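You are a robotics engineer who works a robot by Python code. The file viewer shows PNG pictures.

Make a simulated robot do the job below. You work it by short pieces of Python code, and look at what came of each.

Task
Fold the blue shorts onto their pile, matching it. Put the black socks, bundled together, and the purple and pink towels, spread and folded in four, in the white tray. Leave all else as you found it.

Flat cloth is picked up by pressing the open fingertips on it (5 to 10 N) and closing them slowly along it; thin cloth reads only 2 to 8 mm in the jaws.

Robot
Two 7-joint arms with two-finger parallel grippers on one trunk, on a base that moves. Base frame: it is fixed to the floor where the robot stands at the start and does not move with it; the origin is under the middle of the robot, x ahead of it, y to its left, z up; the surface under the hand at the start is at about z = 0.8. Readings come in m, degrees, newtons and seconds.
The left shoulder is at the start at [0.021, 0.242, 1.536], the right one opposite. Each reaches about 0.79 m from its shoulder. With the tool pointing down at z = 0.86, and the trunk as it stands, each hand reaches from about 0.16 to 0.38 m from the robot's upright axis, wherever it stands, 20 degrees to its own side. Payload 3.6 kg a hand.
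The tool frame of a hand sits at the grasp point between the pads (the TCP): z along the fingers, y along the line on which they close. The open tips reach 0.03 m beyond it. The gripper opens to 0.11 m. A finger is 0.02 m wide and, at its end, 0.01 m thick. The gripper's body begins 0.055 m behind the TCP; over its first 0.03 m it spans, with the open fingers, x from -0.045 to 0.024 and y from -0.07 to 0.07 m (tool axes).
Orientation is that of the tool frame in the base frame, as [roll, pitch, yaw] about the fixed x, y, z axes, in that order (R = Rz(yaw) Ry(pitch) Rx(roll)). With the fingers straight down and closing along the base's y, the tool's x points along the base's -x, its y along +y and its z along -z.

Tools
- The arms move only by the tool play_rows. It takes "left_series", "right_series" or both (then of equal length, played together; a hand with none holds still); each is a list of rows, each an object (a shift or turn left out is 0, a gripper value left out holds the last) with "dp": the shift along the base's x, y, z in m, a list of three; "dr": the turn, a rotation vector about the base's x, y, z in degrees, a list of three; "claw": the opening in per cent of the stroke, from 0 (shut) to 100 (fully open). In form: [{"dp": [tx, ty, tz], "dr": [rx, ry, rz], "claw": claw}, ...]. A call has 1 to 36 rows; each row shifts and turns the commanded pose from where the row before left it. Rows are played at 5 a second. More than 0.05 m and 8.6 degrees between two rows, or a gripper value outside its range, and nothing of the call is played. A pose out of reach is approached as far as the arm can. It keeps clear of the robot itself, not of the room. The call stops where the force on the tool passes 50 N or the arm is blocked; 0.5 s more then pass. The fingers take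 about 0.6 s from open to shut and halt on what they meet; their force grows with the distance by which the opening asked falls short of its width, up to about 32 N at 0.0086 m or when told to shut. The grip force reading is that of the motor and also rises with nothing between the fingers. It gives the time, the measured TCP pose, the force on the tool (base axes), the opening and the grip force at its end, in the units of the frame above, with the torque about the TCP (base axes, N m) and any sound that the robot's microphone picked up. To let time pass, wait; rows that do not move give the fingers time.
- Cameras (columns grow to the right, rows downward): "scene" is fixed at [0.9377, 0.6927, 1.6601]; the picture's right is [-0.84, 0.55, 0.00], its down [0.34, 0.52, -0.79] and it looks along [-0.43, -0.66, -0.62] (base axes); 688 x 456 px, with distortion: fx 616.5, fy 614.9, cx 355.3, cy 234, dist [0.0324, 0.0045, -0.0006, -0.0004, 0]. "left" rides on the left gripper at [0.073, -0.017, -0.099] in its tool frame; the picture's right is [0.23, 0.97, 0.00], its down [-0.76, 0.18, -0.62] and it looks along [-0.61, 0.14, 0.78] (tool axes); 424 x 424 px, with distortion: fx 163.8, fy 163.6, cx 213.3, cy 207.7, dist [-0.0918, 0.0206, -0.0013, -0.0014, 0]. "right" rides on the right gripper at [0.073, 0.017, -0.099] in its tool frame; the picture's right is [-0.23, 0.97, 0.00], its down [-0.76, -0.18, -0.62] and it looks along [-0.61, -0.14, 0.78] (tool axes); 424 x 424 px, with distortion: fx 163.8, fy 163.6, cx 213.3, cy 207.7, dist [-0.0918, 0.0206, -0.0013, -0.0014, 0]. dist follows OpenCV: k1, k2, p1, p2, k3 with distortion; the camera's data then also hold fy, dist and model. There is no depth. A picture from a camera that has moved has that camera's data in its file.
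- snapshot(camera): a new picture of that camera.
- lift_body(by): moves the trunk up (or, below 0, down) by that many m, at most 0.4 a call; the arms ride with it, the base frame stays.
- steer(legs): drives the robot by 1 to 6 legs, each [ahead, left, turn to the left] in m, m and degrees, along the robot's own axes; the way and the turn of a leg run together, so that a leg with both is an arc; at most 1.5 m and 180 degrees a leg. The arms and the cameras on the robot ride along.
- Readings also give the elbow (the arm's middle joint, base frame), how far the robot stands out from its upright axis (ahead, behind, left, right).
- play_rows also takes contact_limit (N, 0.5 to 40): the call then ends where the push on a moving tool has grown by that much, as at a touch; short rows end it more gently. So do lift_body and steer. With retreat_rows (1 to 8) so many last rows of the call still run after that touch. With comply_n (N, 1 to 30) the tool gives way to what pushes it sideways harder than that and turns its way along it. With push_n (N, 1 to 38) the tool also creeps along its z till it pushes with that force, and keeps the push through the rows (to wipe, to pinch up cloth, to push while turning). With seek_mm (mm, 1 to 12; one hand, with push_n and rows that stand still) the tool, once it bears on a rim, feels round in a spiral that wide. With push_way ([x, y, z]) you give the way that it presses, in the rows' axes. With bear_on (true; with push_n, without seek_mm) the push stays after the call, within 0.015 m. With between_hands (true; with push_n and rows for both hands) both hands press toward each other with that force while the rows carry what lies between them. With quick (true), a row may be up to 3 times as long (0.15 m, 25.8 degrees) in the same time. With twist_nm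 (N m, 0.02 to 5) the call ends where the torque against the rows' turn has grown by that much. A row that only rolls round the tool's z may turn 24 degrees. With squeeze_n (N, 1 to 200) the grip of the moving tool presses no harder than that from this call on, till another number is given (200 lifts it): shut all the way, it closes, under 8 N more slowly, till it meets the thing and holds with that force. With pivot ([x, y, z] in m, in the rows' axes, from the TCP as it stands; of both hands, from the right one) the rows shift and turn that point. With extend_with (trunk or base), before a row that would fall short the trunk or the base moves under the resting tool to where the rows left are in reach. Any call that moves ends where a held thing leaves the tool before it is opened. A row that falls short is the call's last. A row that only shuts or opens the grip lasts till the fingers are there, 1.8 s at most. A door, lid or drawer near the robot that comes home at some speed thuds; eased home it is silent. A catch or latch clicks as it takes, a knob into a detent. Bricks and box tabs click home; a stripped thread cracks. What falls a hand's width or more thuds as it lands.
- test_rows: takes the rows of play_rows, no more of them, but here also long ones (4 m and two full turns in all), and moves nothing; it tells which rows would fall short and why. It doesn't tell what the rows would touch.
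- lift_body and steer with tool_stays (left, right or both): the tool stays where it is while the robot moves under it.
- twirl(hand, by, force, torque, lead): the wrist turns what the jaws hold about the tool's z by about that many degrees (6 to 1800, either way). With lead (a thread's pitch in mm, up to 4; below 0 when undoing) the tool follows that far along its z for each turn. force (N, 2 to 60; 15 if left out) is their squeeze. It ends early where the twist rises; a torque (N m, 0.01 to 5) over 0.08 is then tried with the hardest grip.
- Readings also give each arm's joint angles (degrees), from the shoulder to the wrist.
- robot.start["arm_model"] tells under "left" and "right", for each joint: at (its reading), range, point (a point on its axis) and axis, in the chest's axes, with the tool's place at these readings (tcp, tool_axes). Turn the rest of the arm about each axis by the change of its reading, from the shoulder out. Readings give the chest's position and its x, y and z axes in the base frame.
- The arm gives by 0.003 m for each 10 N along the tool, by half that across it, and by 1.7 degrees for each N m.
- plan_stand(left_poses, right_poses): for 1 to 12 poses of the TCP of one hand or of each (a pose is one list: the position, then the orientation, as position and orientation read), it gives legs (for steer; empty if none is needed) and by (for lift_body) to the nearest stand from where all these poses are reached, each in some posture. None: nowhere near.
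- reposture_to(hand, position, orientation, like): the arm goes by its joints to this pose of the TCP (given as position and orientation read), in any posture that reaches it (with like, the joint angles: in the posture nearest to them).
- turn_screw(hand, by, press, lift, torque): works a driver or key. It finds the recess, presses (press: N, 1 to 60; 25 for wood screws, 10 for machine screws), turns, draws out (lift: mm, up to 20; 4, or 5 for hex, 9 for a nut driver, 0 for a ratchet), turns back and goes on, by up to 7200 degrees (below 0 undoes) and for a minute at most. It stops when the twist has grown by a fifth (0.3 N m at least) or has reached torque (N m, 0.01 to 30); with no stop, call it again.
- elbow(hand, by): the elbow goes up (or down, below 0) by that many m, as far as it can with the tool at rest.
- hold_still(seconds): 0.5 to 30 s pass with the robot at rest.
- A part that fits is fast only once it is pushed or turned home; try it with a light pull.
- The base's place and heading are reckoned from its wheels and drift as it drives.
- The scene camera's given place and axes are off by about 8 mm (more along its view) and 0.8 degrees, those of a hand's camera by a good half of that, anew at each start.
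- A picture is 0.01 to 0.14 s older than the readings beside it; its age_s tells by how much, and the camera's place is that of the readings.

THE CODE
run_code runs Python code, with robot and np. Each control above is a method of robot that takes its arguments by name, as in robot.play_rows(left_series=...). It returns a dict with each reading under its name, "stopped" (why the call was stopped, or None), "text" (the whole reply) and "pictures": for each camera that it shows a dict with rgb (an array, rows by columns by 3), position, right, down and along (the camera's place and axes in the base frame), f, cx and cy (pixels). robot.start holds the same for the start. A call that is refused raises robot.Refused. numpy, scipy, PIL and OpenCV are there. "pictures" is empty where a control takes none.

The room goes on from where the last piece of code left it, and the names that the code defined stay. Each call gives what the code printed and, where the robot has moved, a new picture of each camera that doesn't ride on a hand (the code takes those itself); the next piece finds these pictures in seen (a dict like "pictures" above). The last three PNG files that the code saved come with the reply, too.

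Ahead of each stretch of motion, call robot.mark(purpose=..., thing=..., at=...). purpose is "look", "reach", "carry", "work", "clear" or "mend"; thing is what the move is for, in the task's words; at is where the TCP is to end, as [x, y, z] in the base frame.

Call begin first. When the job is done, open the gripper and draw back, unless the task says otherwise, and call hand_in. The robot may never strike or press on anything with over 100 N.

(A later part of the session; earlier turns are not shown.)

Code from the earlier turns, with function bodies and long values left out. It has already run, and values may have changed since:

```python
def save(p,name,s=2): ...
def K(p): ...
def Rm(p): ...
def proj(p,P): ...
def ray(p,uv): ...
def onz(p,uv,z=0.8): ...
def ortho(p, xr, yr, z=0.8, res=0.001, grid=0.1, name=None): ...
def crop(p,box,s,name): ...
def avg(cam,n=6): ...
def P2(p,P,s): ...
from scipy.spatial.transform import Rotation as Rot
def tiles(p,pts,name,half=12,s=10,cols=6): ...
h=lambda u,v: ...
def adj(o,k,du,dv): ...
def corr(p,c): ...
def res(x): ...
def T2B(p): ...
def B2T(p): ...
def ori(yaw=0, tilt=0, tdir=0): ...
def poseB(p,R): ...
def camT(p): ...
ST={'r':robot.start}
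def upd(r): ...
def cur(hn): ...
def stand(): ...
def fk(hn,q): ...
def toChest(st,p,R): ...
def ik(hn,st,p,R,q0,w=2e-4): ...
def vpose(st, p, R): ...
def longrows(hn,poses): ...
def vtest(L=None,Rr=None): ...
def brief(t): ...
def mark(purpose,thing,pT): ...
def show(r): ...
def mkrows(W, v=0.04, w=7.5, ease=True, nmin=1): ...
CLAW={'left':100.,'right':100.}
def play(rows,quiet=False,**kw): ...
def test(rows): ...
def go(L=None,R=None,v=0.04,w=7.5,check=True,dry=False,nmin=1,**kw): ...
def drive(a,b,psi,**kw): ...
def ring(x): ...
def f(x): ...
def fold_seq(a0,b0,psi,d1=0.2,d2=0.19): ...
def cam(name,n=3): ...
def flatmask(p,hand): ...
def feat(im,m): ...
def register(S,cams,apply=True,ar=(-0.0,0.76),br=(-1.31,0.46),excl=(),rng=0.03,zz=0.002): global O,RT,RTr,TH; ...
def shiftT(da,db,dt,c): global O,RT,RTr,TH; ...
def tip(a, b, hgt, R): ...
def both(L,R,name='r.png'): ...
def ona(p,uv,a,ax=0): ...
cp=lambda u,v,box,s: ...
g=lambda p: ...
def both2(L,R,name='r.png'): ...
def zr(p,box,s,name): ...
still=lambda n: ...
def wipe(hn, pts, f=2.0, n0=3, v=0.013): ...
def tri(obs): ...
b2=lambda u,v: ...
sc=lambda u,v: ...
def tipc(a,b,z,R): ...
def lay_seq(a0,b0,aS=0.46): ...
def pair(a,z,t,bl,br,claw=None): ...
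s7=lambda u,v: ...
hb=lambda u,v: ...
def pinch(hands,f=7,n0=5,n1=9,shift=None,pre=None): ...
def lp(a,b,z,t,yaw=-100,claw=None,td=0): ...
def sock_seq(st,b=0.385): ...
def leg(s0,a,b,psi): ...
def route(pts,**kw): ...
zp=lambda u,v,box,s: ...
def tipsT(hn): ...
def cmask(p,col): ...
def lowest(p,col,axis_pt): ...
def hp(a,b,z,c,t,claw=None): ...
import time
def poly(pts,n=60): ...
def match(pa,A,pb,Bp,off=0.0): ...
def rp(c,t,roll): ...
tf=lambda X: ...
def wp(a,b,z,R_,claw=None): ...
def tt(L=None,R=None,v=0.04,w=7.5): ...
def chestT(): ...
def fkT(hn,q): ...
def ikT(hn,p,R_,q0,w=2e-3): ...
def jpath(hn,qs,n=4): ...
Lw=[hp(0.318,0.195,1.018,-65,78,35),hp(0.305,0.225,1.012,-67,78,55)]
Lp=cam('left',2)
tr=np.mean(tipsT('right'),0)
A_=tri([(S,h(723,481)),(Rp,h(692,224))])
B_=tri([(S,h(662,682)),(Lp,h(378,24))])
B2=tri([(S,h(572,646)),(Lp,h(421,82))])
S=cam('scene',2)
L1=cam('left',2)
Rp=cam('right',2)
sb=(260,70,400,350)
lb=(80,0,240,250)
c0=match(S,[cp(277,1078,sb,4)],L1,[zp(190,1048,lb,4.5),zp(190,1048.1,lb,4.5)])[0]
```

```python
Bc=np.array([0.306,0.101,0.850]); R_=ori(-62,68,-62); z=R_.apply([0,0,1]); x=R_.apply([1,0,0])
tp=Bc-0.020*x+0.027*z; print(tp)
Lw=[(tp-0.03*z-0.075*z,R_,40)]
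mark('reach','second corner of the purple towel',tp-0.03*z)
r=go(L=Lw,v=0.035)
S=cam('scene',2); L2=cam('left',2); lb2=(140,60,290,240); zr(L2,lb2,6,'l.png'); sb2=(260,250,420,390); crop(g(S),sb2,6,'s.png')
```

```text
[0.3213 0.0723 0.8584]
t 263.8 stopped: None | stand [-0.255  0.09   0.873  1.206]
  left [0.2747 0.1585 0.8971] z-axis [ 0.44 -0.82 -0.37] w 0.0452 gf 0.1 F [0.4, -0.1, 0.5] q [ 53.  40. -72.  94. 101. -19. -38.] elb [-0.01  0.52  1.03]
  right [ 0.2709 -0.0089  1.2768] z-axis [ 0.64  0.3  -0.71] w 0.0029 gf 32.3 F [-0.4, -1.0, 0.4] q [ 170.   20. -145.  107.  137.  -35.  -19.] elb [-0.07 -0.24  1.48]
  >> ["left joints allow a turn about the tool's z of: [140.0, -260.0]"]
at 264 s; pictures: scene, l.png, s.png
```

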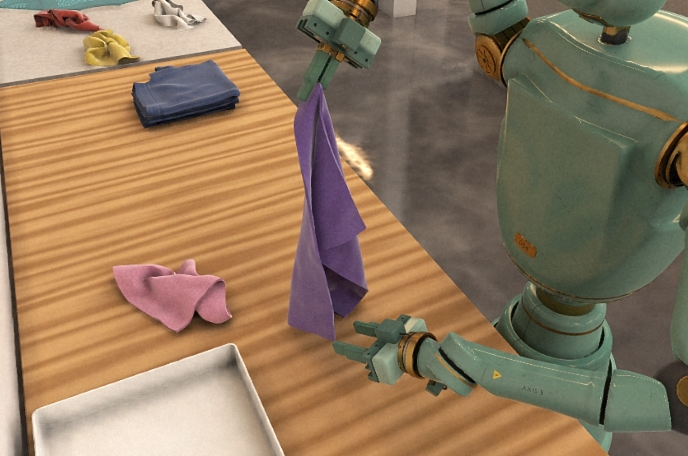

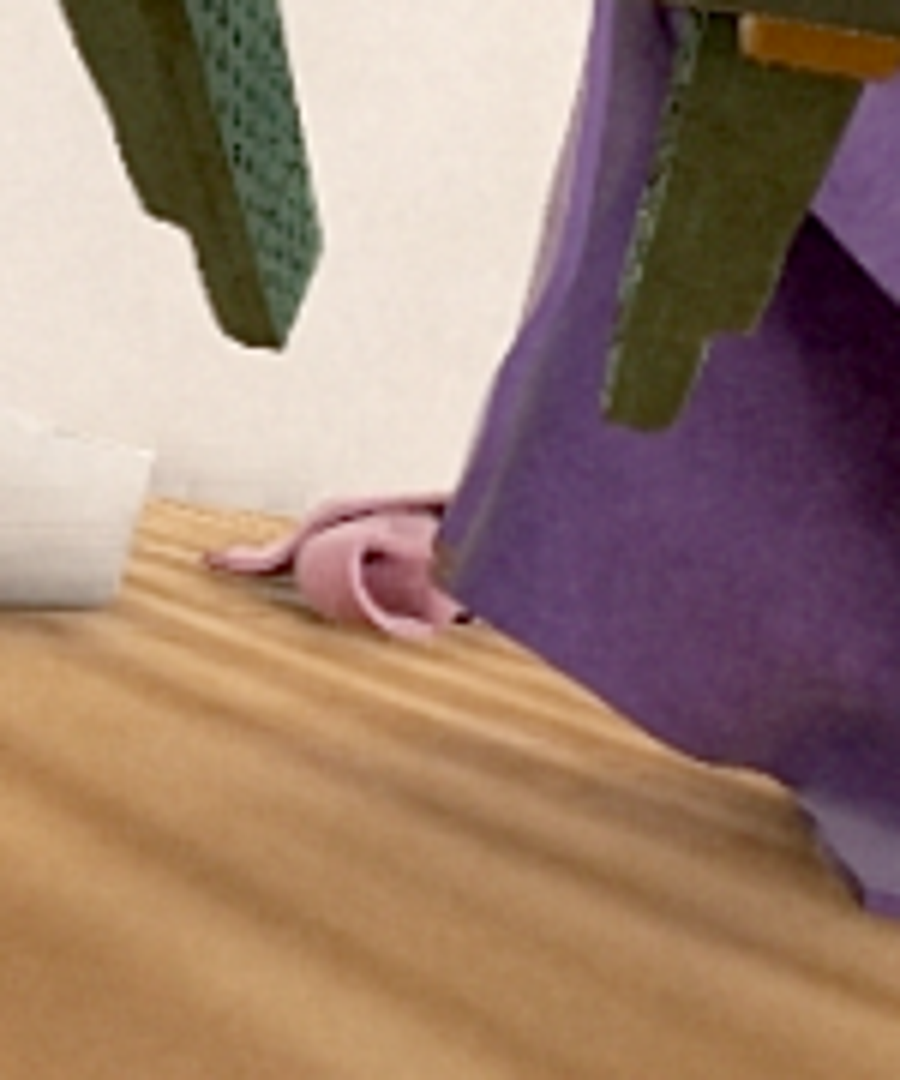

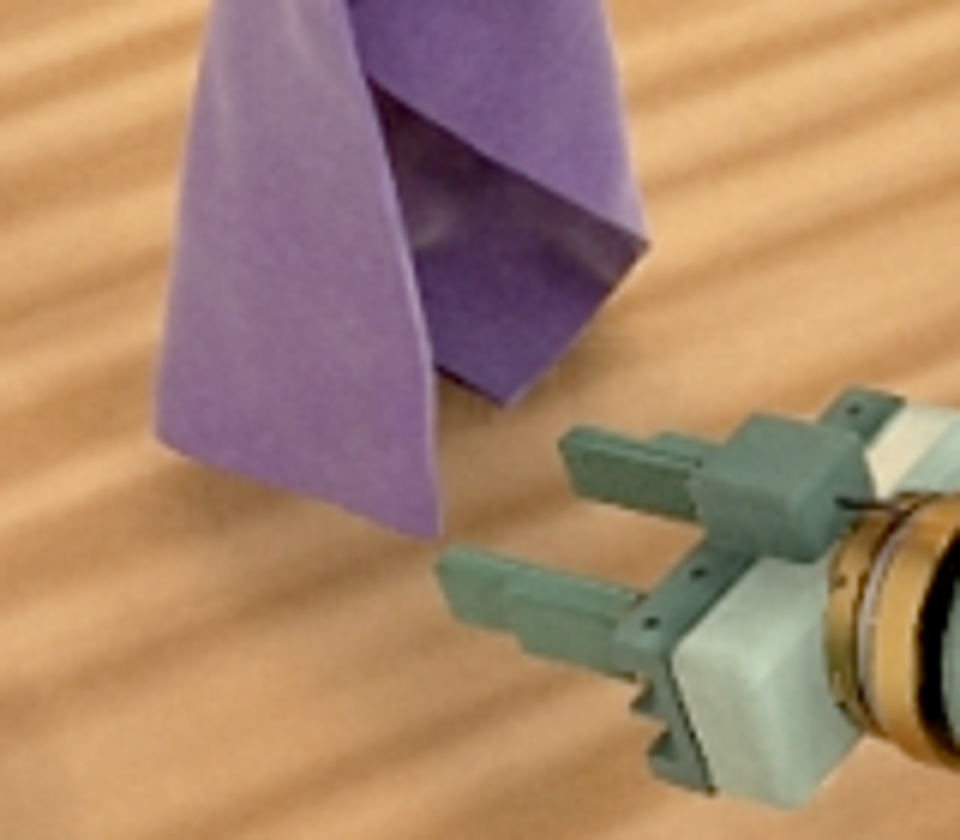

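```python
p0,R0=cur('left'); tf=lambda X:R0.inv().apply(X-p0).round(4)
u2=zp(445,545,lb2,6); us=cp(441,541,sb2,6)
for nm,o in (('L1+L2',[(L1,h(396,35)),(L2,u2)]),('S+L2',[(S,us),(L2,u2)]),('all',[(S,us),(L2,u2),(L1,h(396,35))])):
    X,e=tri(o); print(nm,X,e,tf(X))
tp_=tipsT('left'); pj=[proj(S,t)[0] for t in tp_]; sn=[cp(580,458,sb2,6),cp(460,580,sb2,6)]; print(pj,sn)
off=np.mean(sn,0)-np.mean(pj,0); X,e=tri([(S,np.array(us)-off),(L2,u2)]); print('S shifted',off,X,e,tf(X))
```

```text
L1+L2 [0.3025 0.1016 0.8523] [0.0015, 0.0015] [ 0.0184 -0.0022  0.0753]
S+L2 [0.3003 0.1082 0.8513] [0.0037, 0.0037] [ 0.0218 -0.001   0.0693]
all [0.301  0.1081 0.8524] [0.0041, 0.0036, 0.0018] [ 0.0206 -0.0005  0.0693]
[array([356.3786, 321.942 ]), array([336.8637, 341.7954])] [(356.25, 325.9166666666667), (336.25, 346.25)]
S shifted [-0.3711  4.2146] [0.2994 0.1046 0.8533] [0.0002, 0.0002] [ 0.019  -0.0035  0.0712]
at 264 s; pictures: none, as the robot has not moved
```

```python
pt=p0+R0.apply([0.0,-0.002,0.069])
mark('reach','second corner of the purple towel',pt)
rows=mkrows({'left':[(pt,R0,35)]},0.02); rows['left_series']+=[{'dp':[0,0,0.0003],'claw':20},{'claw':0}]
r=play(rows)
S=cam('scene',1); L2=cam('left',1); zr(L2,lb2,6,'l.png'); crop(g(S),sb2,6,'s.png')
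# test the stretch
for bl,br in ((0.27,-0.13),):
    Lw=[hp(0.31,0.19,0.97,-70,52)[:2]+(None,),wp(0.33,bl,1.13,ori(-90,45,0))]; Rw=[wp(0.30,-0.07,1.21,ori(88,45,12)),wp(0.33,br,1.13,ori(90,45,0))]
    print(tt(L=Lw,R=Rw))
```

```text
t 266.9 stopped: None | stand [-0.255  0.09   0.873  1.206]
  left [0.3038 0.1011 0.8727] z-axis [ 0.44 -0.82 -0.37] w 0.0029 gf 32.3 F [0.6, 0.0, 0.1] q [ 54.  27. -72.  81. 100. -20. -41.] elb [0.02 0.46 1.01]
  right [ 0.2709 -0.009   1.2768] z-axis [ 0.64  0.3  -0.71] w 0.0029 gf 31.9 F [-0.3, -0.9, 0.4] q [ 170.   20. -145.  107.  137.  -35.  -19.] elb [-0.07 -0.24  1.48]
  >> ["left joints allow a turn about the tool's z of: [130.0, -270.0]"]
every row is in reach
at 268 s; pictures: scene, l.png, s.png
```

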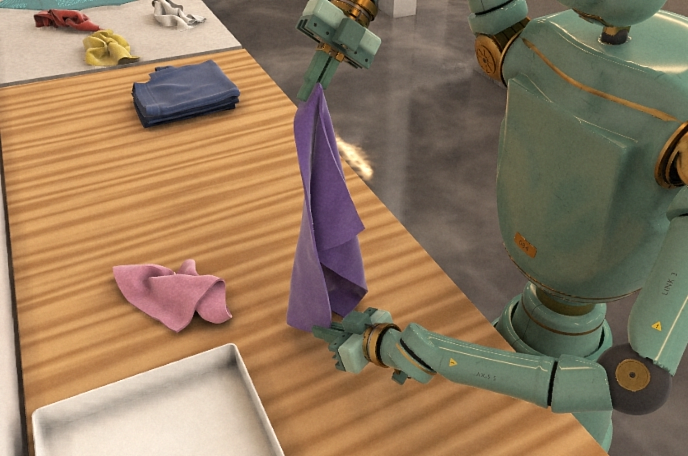

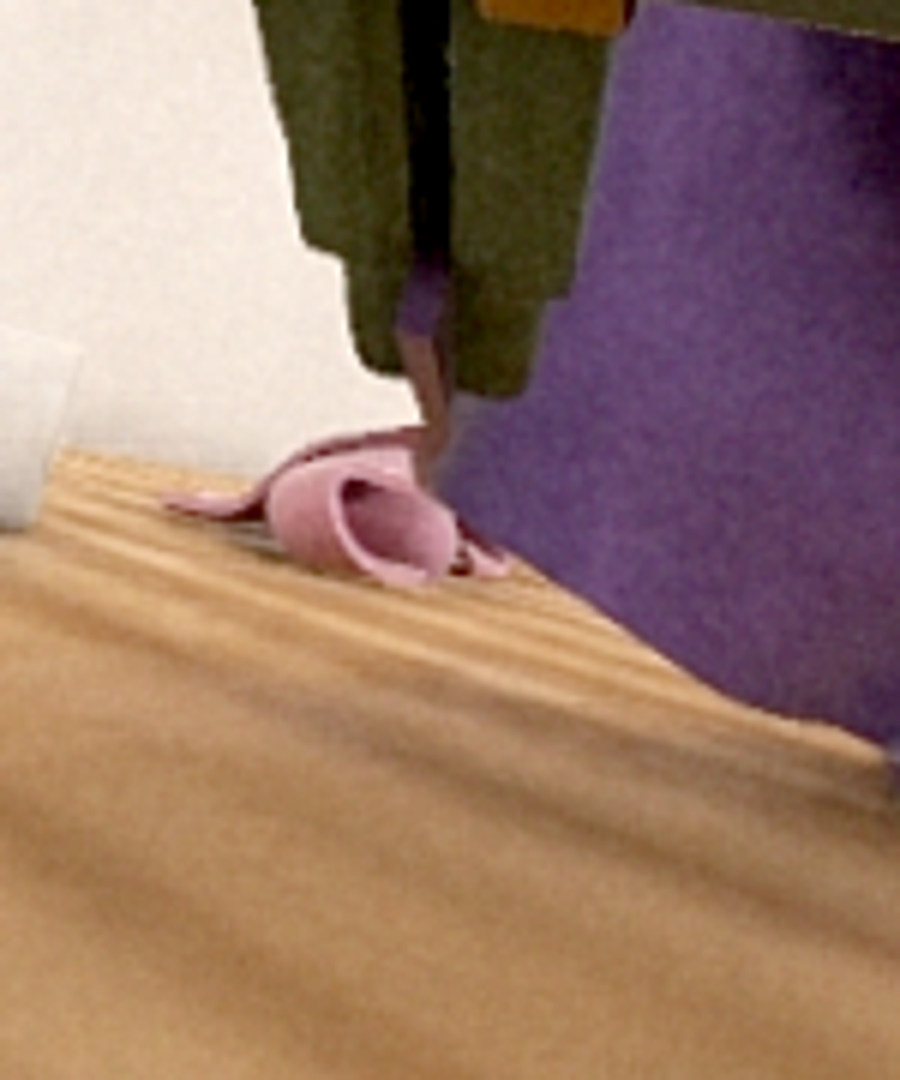

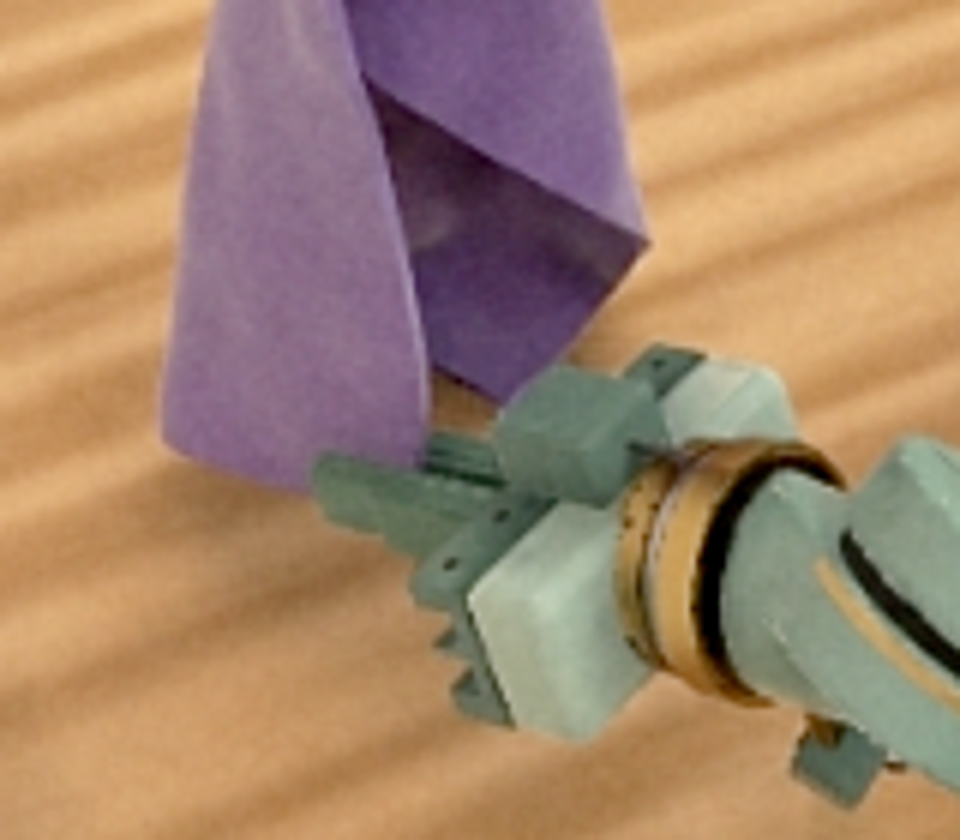

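```python
Lw=[hp(0.33,0.20,0.99,-62,50),wp(0.37,0.285,1.13,ori(-90,42,0))]; Rw=[wp(0.32,-0.06,1.215,ori(88,45,12)),wp(0.37,-0.115,1.13,ori(90,42,0))]
mark('work','purple towel: spread it',Lw[-1][0])
r=go(L=Lw,R=Rw,v=0.03,w=6)
time.sleep(1.0)
S=cam('scene',1); Lp=cam('left',1); Rp=cam('right',1); save(g(S),'s.png',2); both(Lp,Rp)
```

```text
t 272.1 stopped: None | stand [-0.255  0.09   0.873  1.206]
  left [0.35   0.2849 1.1524] z-axis [ 0.67  0.   -0.74] w 0.0029 gf 31.4 F [0.2, -0.7, 0.0] q [109.  41. -89. 101.  90. -91.  -0.] elb [0.06 0.52 1.25]
  right [ 0.3502 -0.115   1.1515] z-axis [ 0.67  0.   -0.74] w 0.0029 gf 31.6 F [0.0, -0.4, 1.1] q [ 141.   36. -133.  103.   94.  -58.   -2.] elb [ 0.02 -0.31  1.37]
  >> ["left joints allow a turn about the tool's z of: [170.0, -170.0]", "right joints allow a turn about the tool's z of: [170.0, -170.0]"]
at 274 s; pictures: scene, s.png, r.png
```

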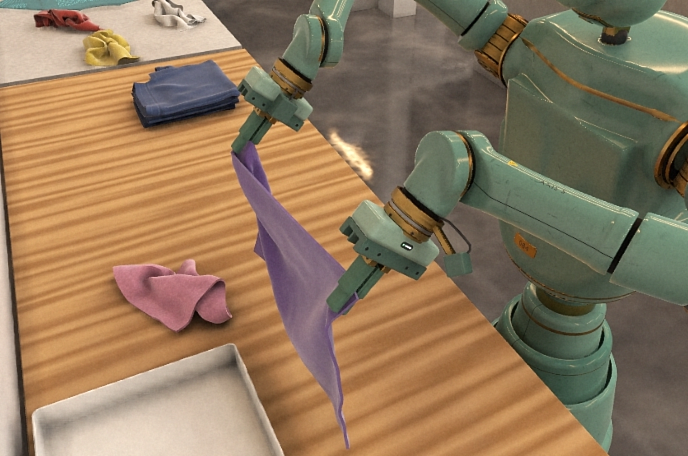

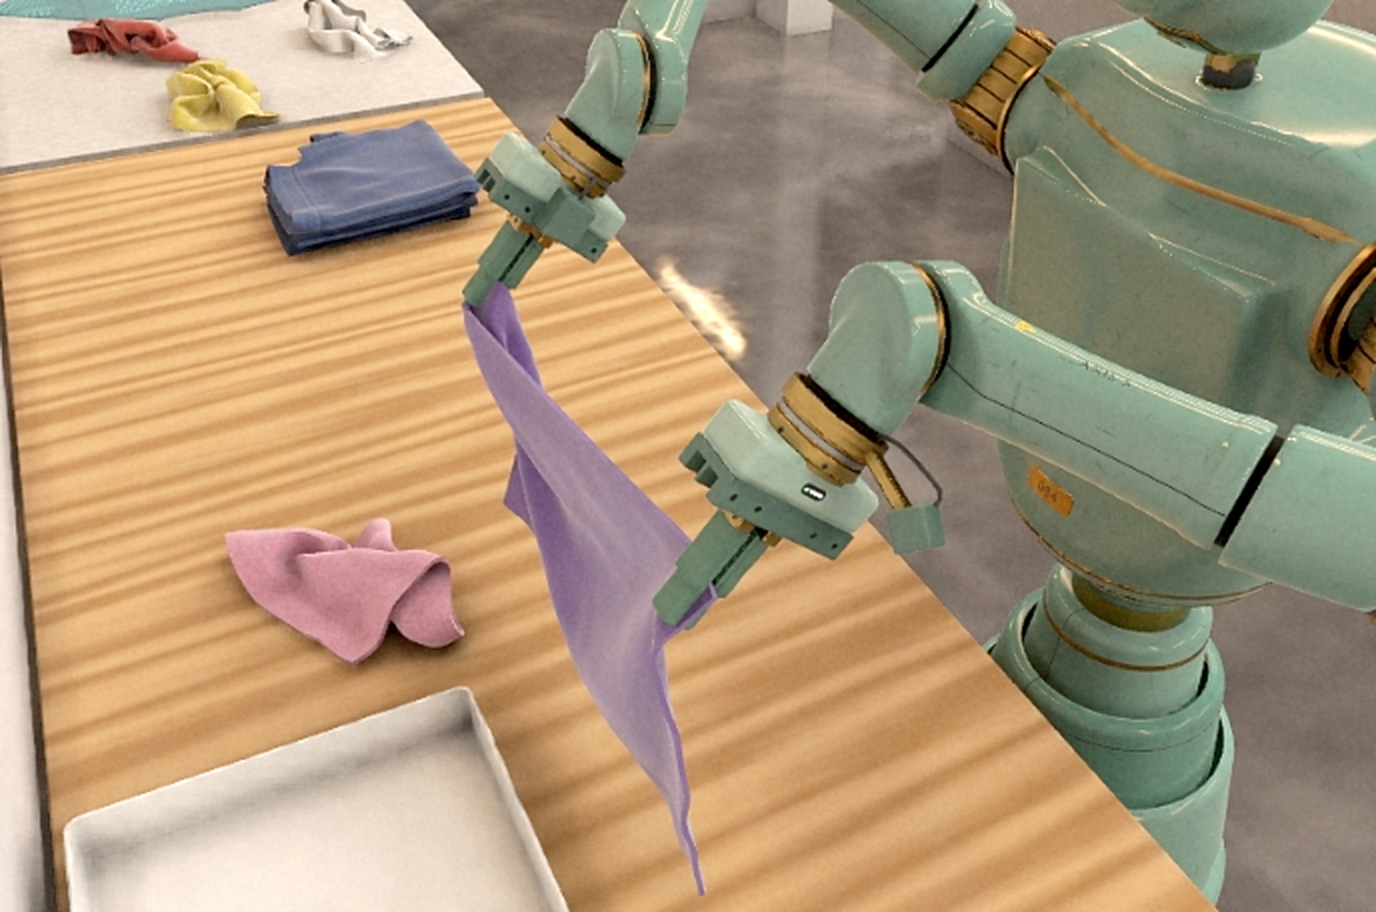

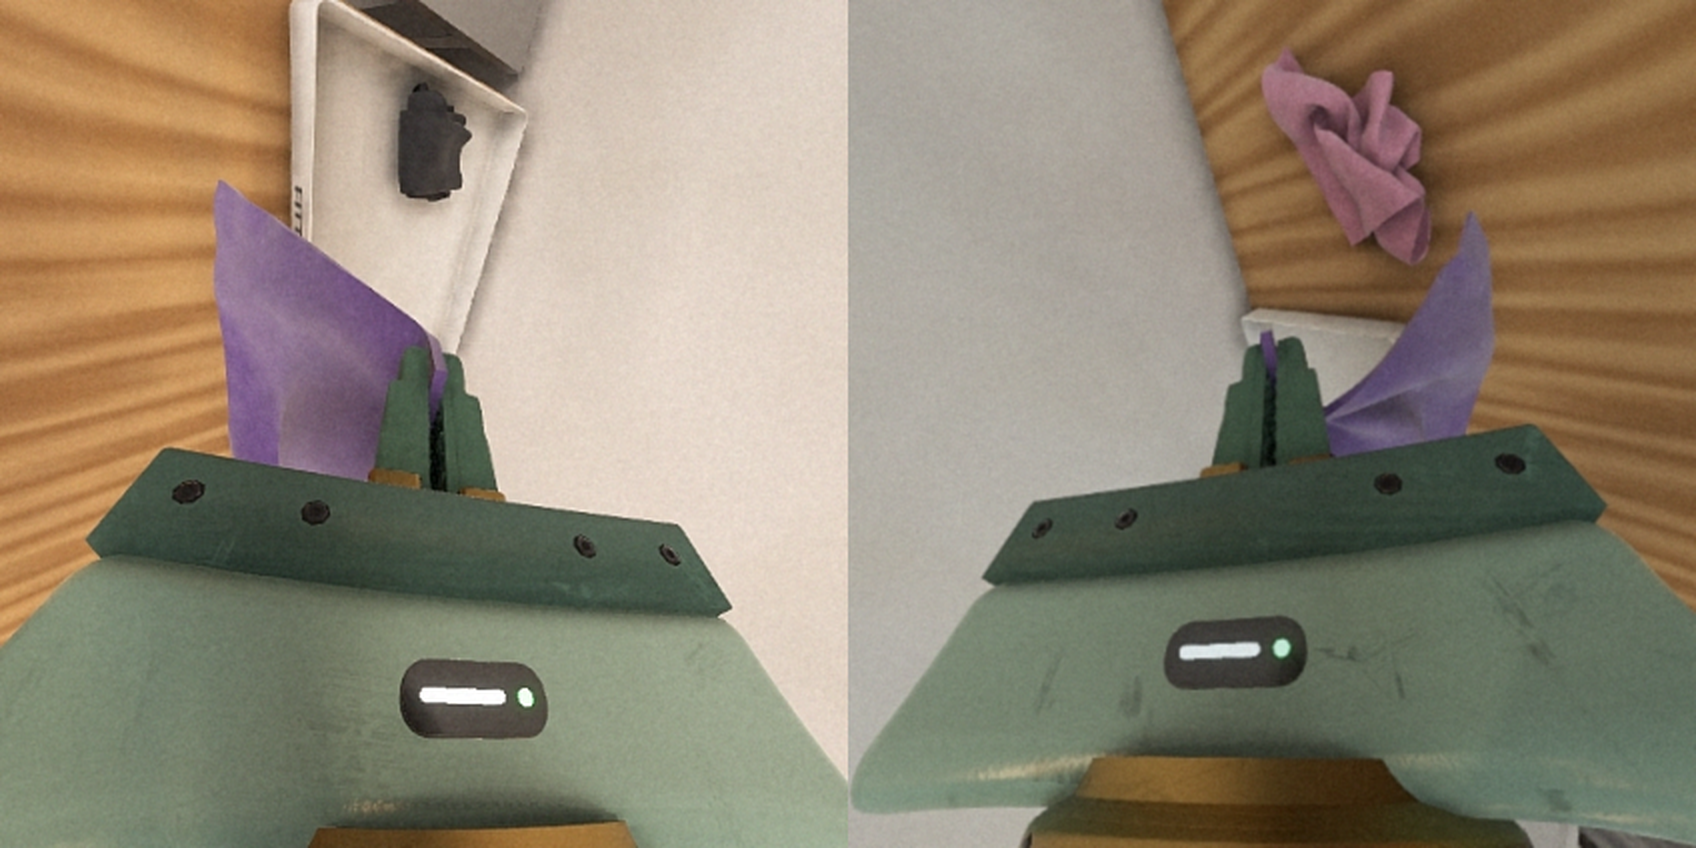

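```python
bl=tri([(S,h(702,893)),(Lp,h(220,181))]); br=tri([(S,h(504,502)),(Rp,h(1472-848,212))]); print(bl,br,np.linalg.norm(bl[0]-br[0]))
crop(g(S),(220,130,380,330),5,'s.png')
def drape(bl,br,seq):
    Lw=[];Rw=[]
    for a,z,t in seq:
        l,r_=pair(a,z,t,bl,br); Lw.append(l); Rw.append(r_)
    return Lw,Rw
for ae,te in ((0.10,55),(0.12,55),(0.12,50),(0.14,55)):
    Lw,Rw=drape(0.295,-0.125,[(0.40,1.06,42),(0.34,0.99,45),(0.22,0.88,50),(ae,0.815,te)])
    print(ae,te,brief(tt(L=Lw,R=Rw)))
```

```text
(array([0.3657, 0.3121, 0.8529]), [0.0009, 0.0009]) (array([ 0.363 , -0.1219,  0.8968]), [0.0037, 0.0037]) 0.43620326155639166
0.1 55 every row is in reach
0.12 55 every row is in reach
0.12 50 every row is in reach
0.14 55 every row is in reach
at 274 s; pictures: scene, s.png
```

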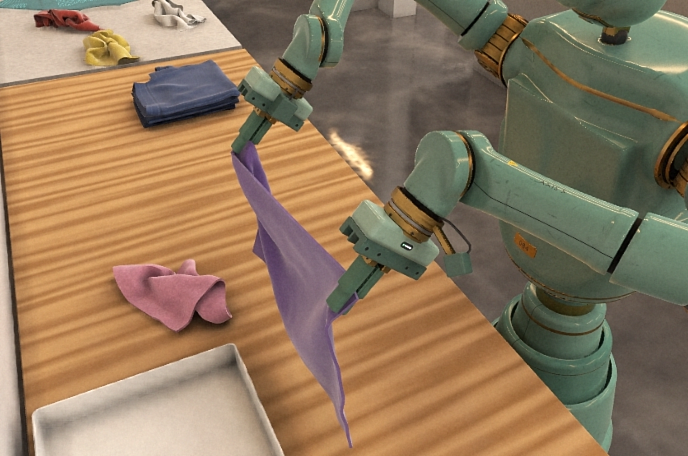

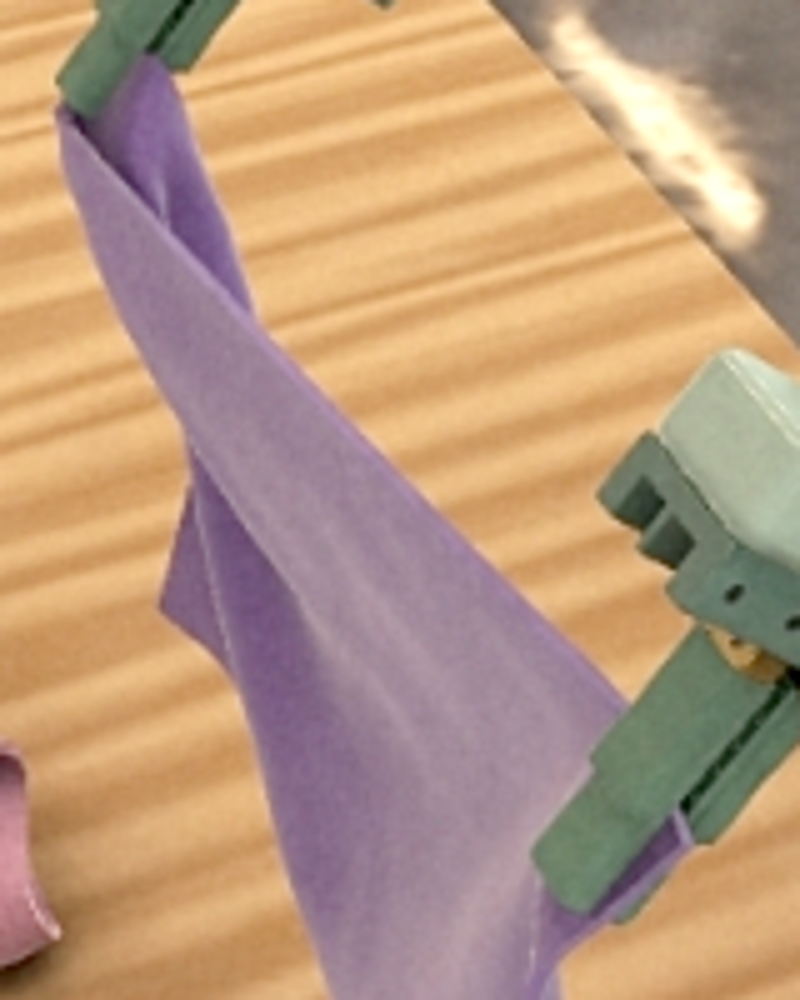

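```python
def rr(t,ip):  # right hand, flipped corner: sheet leans forward by t, fingers lean toward +b by ip within the sheet
    return Rot.from_euler('y',-t,degrees=True)*Rot.from_euler('x',ip,degrees=True)*ori(-90,0,0)
print(rr(35,50).as_matrix().round(2))
q=np.array(ST['r']['right_joint angles'])
for nm,w_ in (('y135',wp(0.37,-0.115,1.13,ori(135,45,20))),('y180',wp(0.37,-0.115,1.12,ori(180,48,38))),('y225',wp(0.38,-0.12,1.11,ori(225,52,52))),('f',wp(0.39,-0.125,1.09,rr(30,50))),('mid',wp(0.25,-0.125,0.92,rr(35,50))),('end',wp(0.12,-0.125,0.83,rr(38,45)))):
    s_=ikT('right',w_[0],w_[1],q); q=s_[0]; print(nm,s_)
for t,ip in ((30,50),(20,55),(30,65)):
    Rw=[wp(0.37,-0.115,1.13,ori(135,45,20)),wp(0.37,-0.115,1.12,ori(180,48,38)),wp(0.38,-0.12,1.11,ori(225,52,52)),wp(0.39,-0.125,1.10,rr(t,ip))]
    print(t,ip,tt(R=Rw)[:260])
```

```text
[[-0.44  0.82  0.37]
 [ 0.64  0.    0.77]
 [ 0.63  0.57 -0.53]]
y135 (array([ 135.,   47., -126.,  103.,   96.,  -47.,  -60.]), np.float64(0.0001), array([ 0.01, -0.36,  1.33]))
y180 (array([ 122.,   55., -112.,   98.,  111.,  -45., -125.]), np.float64(0.0001), array([ 0.01, -0.39,  1.28]))
y225 (array([  73.,   48.,  -43.,   88.,  112.,  -80., -172.]), np.float64(0.0003), array([ 0.03, -0.36,  1.13]))
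f (array([  63.,   11.,   11.,   84.,  129., -164., -172.]), np.float64(0.0827), array([ 0.08, -0.21,  1.05]))
mid (array([  30.,   11.,   14.,  114.,  133., -164., -172.]), np.float64(0.1091), array([-0.04, -0.22,  0.93]))
end (array([   8.,   12.,   13.,  133.,  129., -164., -172.]), np.float64(0.1387), array([-0.16, -0.22,  0.9 ]))
30 50 right hand would fall short: row 20, 21, 22, 23, 24, 25 (row 20: joint 6, 7 at its end (1 is at the shoulder); short by 0.003 m and 4.0 degrees; another posture of the arm reaches the last pose; with extend_with the robot looks for a place from which the rows 
20 55 right hand would fall short: row 21, 22, 23, 24, 25 (row 21: joint 6, 7 at its end (1 is at the shoulder); short by 0.004 m and 4.0 degrees; another posture of the arm reaches the last pose; with extend_with the robot looks for a place from which the rows are 
30 65 right hand would fall short: row 21, 22, 23, 24, 25, 26 (row 21: joint 6, 7 at its end (1 is at the shoulder); short by 0.004 m and 7.0 degrees; another posture of the arm reaches the last pose; with extend_with the robot looks for a place from which the rows
at 274 s; pictures: scene
```

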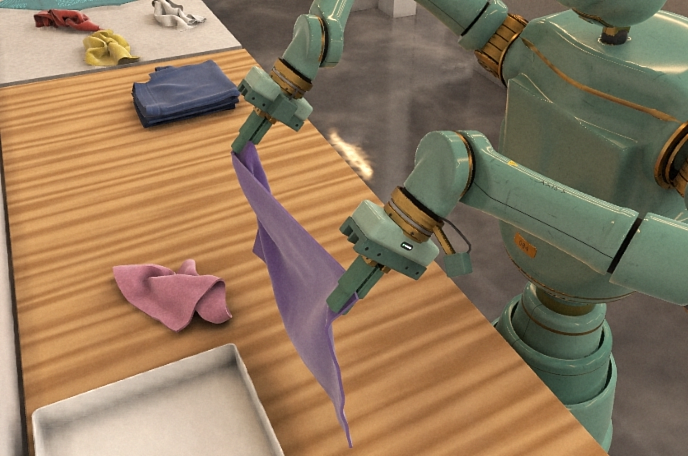

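```python
def seqfar(t0,tl,yr,tr,td,ae=0.35):
    Lw=[wp(0.22,0.285,1.125,ori(-90,25,0)),wp(0.075,0.285,1.115,ori(-90,t0,0))]
    Rw=[wp(0.22,-0.118,1.125,ori(145,42,35)),wp(0.075,-0.122,1.115,ori(yr,tr,td))]
    L2=[];R2=[]
    for a,z,f in ((0.13,1.04,0.25),(0.22,0.94,0.55),(0.30,0.86,0.85),(ae,0.818,1)):
        L2.append(wp(a,0.285,z,ori(-90,t0+(tl-t0)*f,0))); R2.append(wp(a,-0.122,z,ori(yr,tr,td+15*f)))
    return Lw,Rw,L2,R2
for args in ((5,-10,200,40,70),(5,-15,200,40,80),(0,-20,205,40,85),(10,-5,195,45,70)):
    a_,b_,c_,d_=seqfar(*args); print(args,brief(tt(L=a_+c_,R=b_+d_)))
```

```text
(5, -10, 200, 40, 70) l row 26 the arm is stretched 0.003/0.0
(5, -15, 200, 40, 80) l row 26, 27 the arm is stretched 0.005/0.0
(0, -20, 205, 40, 85) l row 26, 27 the arm is stretched 0.023/1.0 | r row 27 (1 is at the shoulder) 0.015/0.0
(10, -5, 195, 45, 70) every row is in reach
at 274 s; pictures: scene
```

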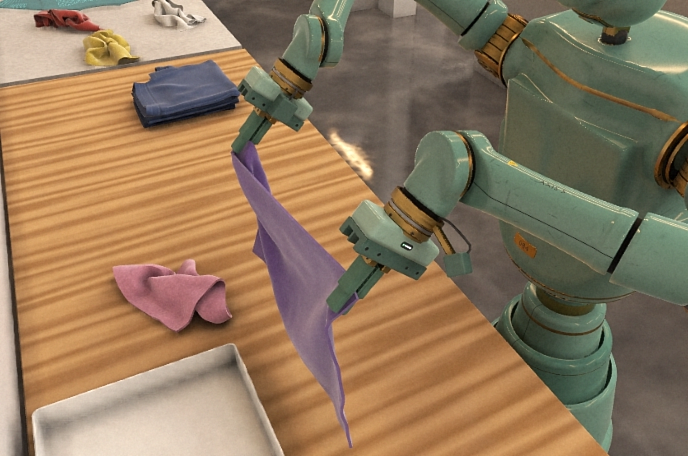

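```python
Lw=[wp(0.21,0.285,1.125,ori(-90,25,0)),wp(0.06,0.285,1.115,ori(-90,8,0))]
Rw=[wp(0.21,-0.115,1.125,ori(145,42,35)),wp(0.06,-0.115,1.115,ori(200,42,72))]
mark('work','purple towel: spread it',Lw[-1][0])
r=go(L=Lw,R=Rw,v=0.024,w=6.5)
time.sleep(0.6)
S=cam('scene',1); Lp=cam('left',1); Rp=cam('right',1); save(g(S),'s.png',2); both(Lp,Rp)
```

```text
Traceback (most recent call last):
  File "code103", line 5, in <module>
    r=go(L=Lw,R=Rw,v=0.024,w=6.5)
  File "code15", line 57, in go
    if 'every row' not in t: raise Exception('not played: '+t)
                             ^^^^^^^^^^^^^^^^^^^^^^^^^^^^^^^^^
Exception: not played: right hand would fall short: row 17 (row 17: joint 4 at its end (1 is at the shoulder); short by 0.01 m and 3.0 degrees; the last pose is in reach with the trunk moved by -0.05 m; with extend_with the robot looks for a place from which the rows are in reach)
at 274 s; pictures: scene
```

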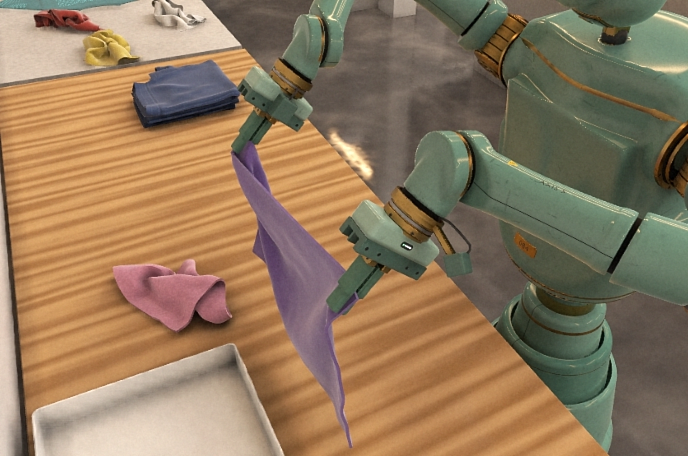

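```python
Lw=[wp(0.22,0.285,1.125,ori(-90,25,0)),wp(0.075,0.285,1.115,ori(-90,8,0))]
Rw=[wp(0.22,-0.115,1.125,ori(145,42,35)),wp(0.075,-0.115,1.115,ori(200,42,76))]
mark('work','purple towel: spread it',Lw[-1][0])
r=go(L=Lw,R=Rw,v=0.024,w=6.5)
time.sleep(0.6)
S=cam('scene',1); Lp=cam('left',1); Rp=cam('right',1); save(g(S),'s.png',2); both(Lp,Rp)
```

```text
t 278.2 stopped: None | stand [-0.255  0.09   0.873  1.205]
  left [0.0701 0.2855 1.1444] z-axis [ 0.14  0.   -0.99] w 0.0029 gf 31.6 F [0.1, -0.6, -0.5] q [ 132.   53.  -95.  137.  146. -108.   27.] elb [-0.02  0.57  1.32]
  right [ 0.0701 -0.1346  1.138 ] z-axis [ 0.16  0.65 -0.74] w 0.0029 gf 31.7 F [-0.4, -0.3, 0.0] q [ 139.   90. -112.  140.  143.  -75. -129.] elb [-0.16 -0.46  1.21]
  >> ["left joints allow a turn about the tool's z of: [230.0, -170.0]", "right joints allow a turn about the tool's z of: [300.0, -40.0]"]
at 279 s; pictures: scene, s.png, r.png
```

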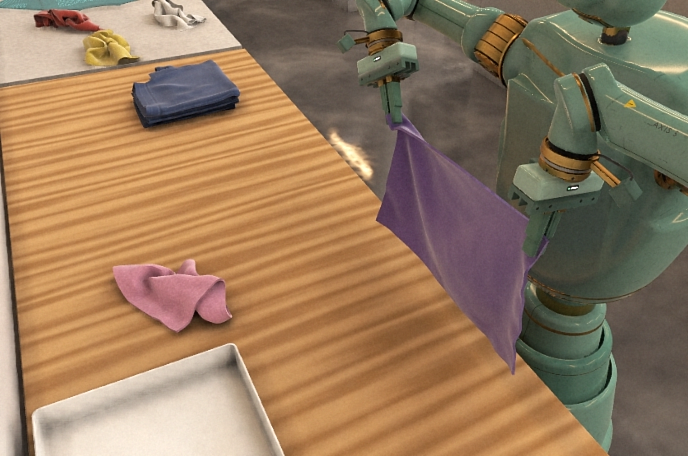

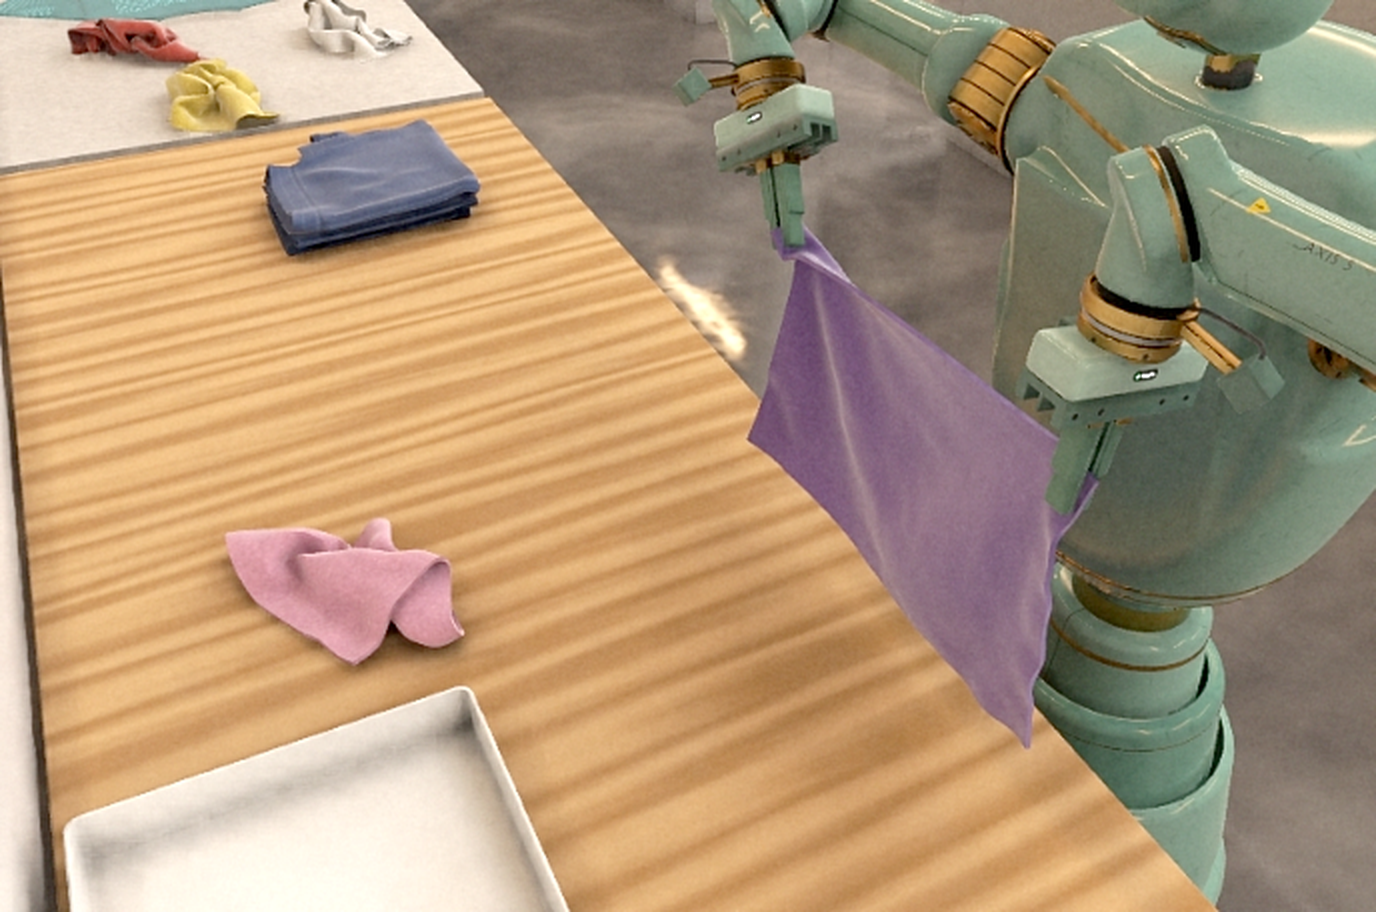

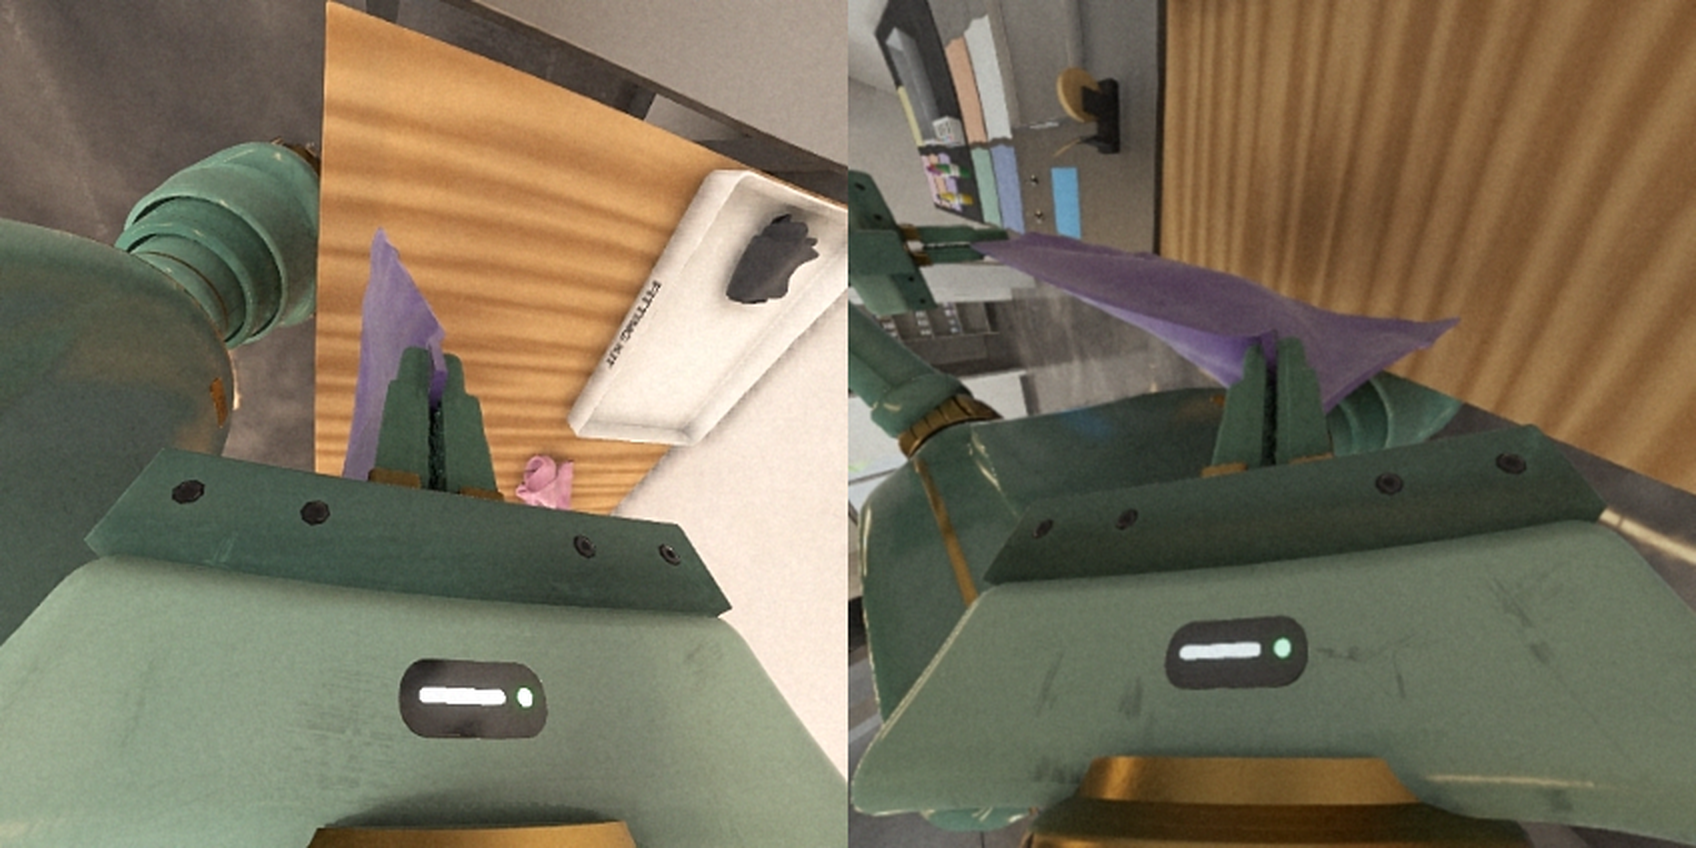

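```python
def far(ae,tl):
    L2=[];R2=[]
    for a,z,f in ((0.095,1.07,0.1),(0.17,1.00,0.35),(0.255,0.92,0.6),(ae-0.035,0.855,0.85),(ae,0.814,1)):
        L2.append(wp(a,0.285,z,ori(-90,8+(tl-8)*f,0))); R2.append(wp(a-0.012*f,-0.117,z+0.008*f,ori(200,42+3*f,76+6*f)))
    return L2,R2
for ae,tl in ((0.365,-5),(0.36,-5),(0.36,-2),(0.355,-2),(0.35,0)):
    Lw,Rw=far(ae,tl); t=tt(L=Lw,R=Rw,v=0.028); print(ae,tl,brief(t))
    if 'every row' in t: break
mark('work','purple towel: spread it on the table',Lw[-1][0])
r=go(L=Lw,R=Rw,v=0.028)
S=cam('scene',1); Lp=cam('left',1); Rp=cam('right',1); save(g(S),'s.png',2); both(Lp,Rp)
```

```text
0.365 -5 r row 17 (1 is at the shoulder) 0.004/0.0
0.36 -5 every row is in reach
t 286.2 stopped: None | stand [-0.255  0.09   0.873  1.206]
  left [0.3631 0.2845 0.8443] z-axis [-0.09 -0.01 -1.  ] w 0.0029 gf 31.9 F [-0.3, -0.3, -0.1] q [ 81.   6. -92.  24. 117. -94. -44.] elb [0.11 0.34 1.12]
  right [ 0.3451 -0.138   0.8439] z-axis [ 0.1   0.7  -0.71] w 0.0029 gf 32.3 F [-0.5, -1.1, -0.1] q [  51.   21.  -16.   49.  102. -102. -172.] elb [ 0.04 -0.25  1.01]
  >> ["left joints allow a turn about the tool's z of: [130.0, -220.0]", "right joints allow a turn about the tool's z of: [350.0, 0.0]"]
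at 286 s; pictures: scene, s.png, r.png
```

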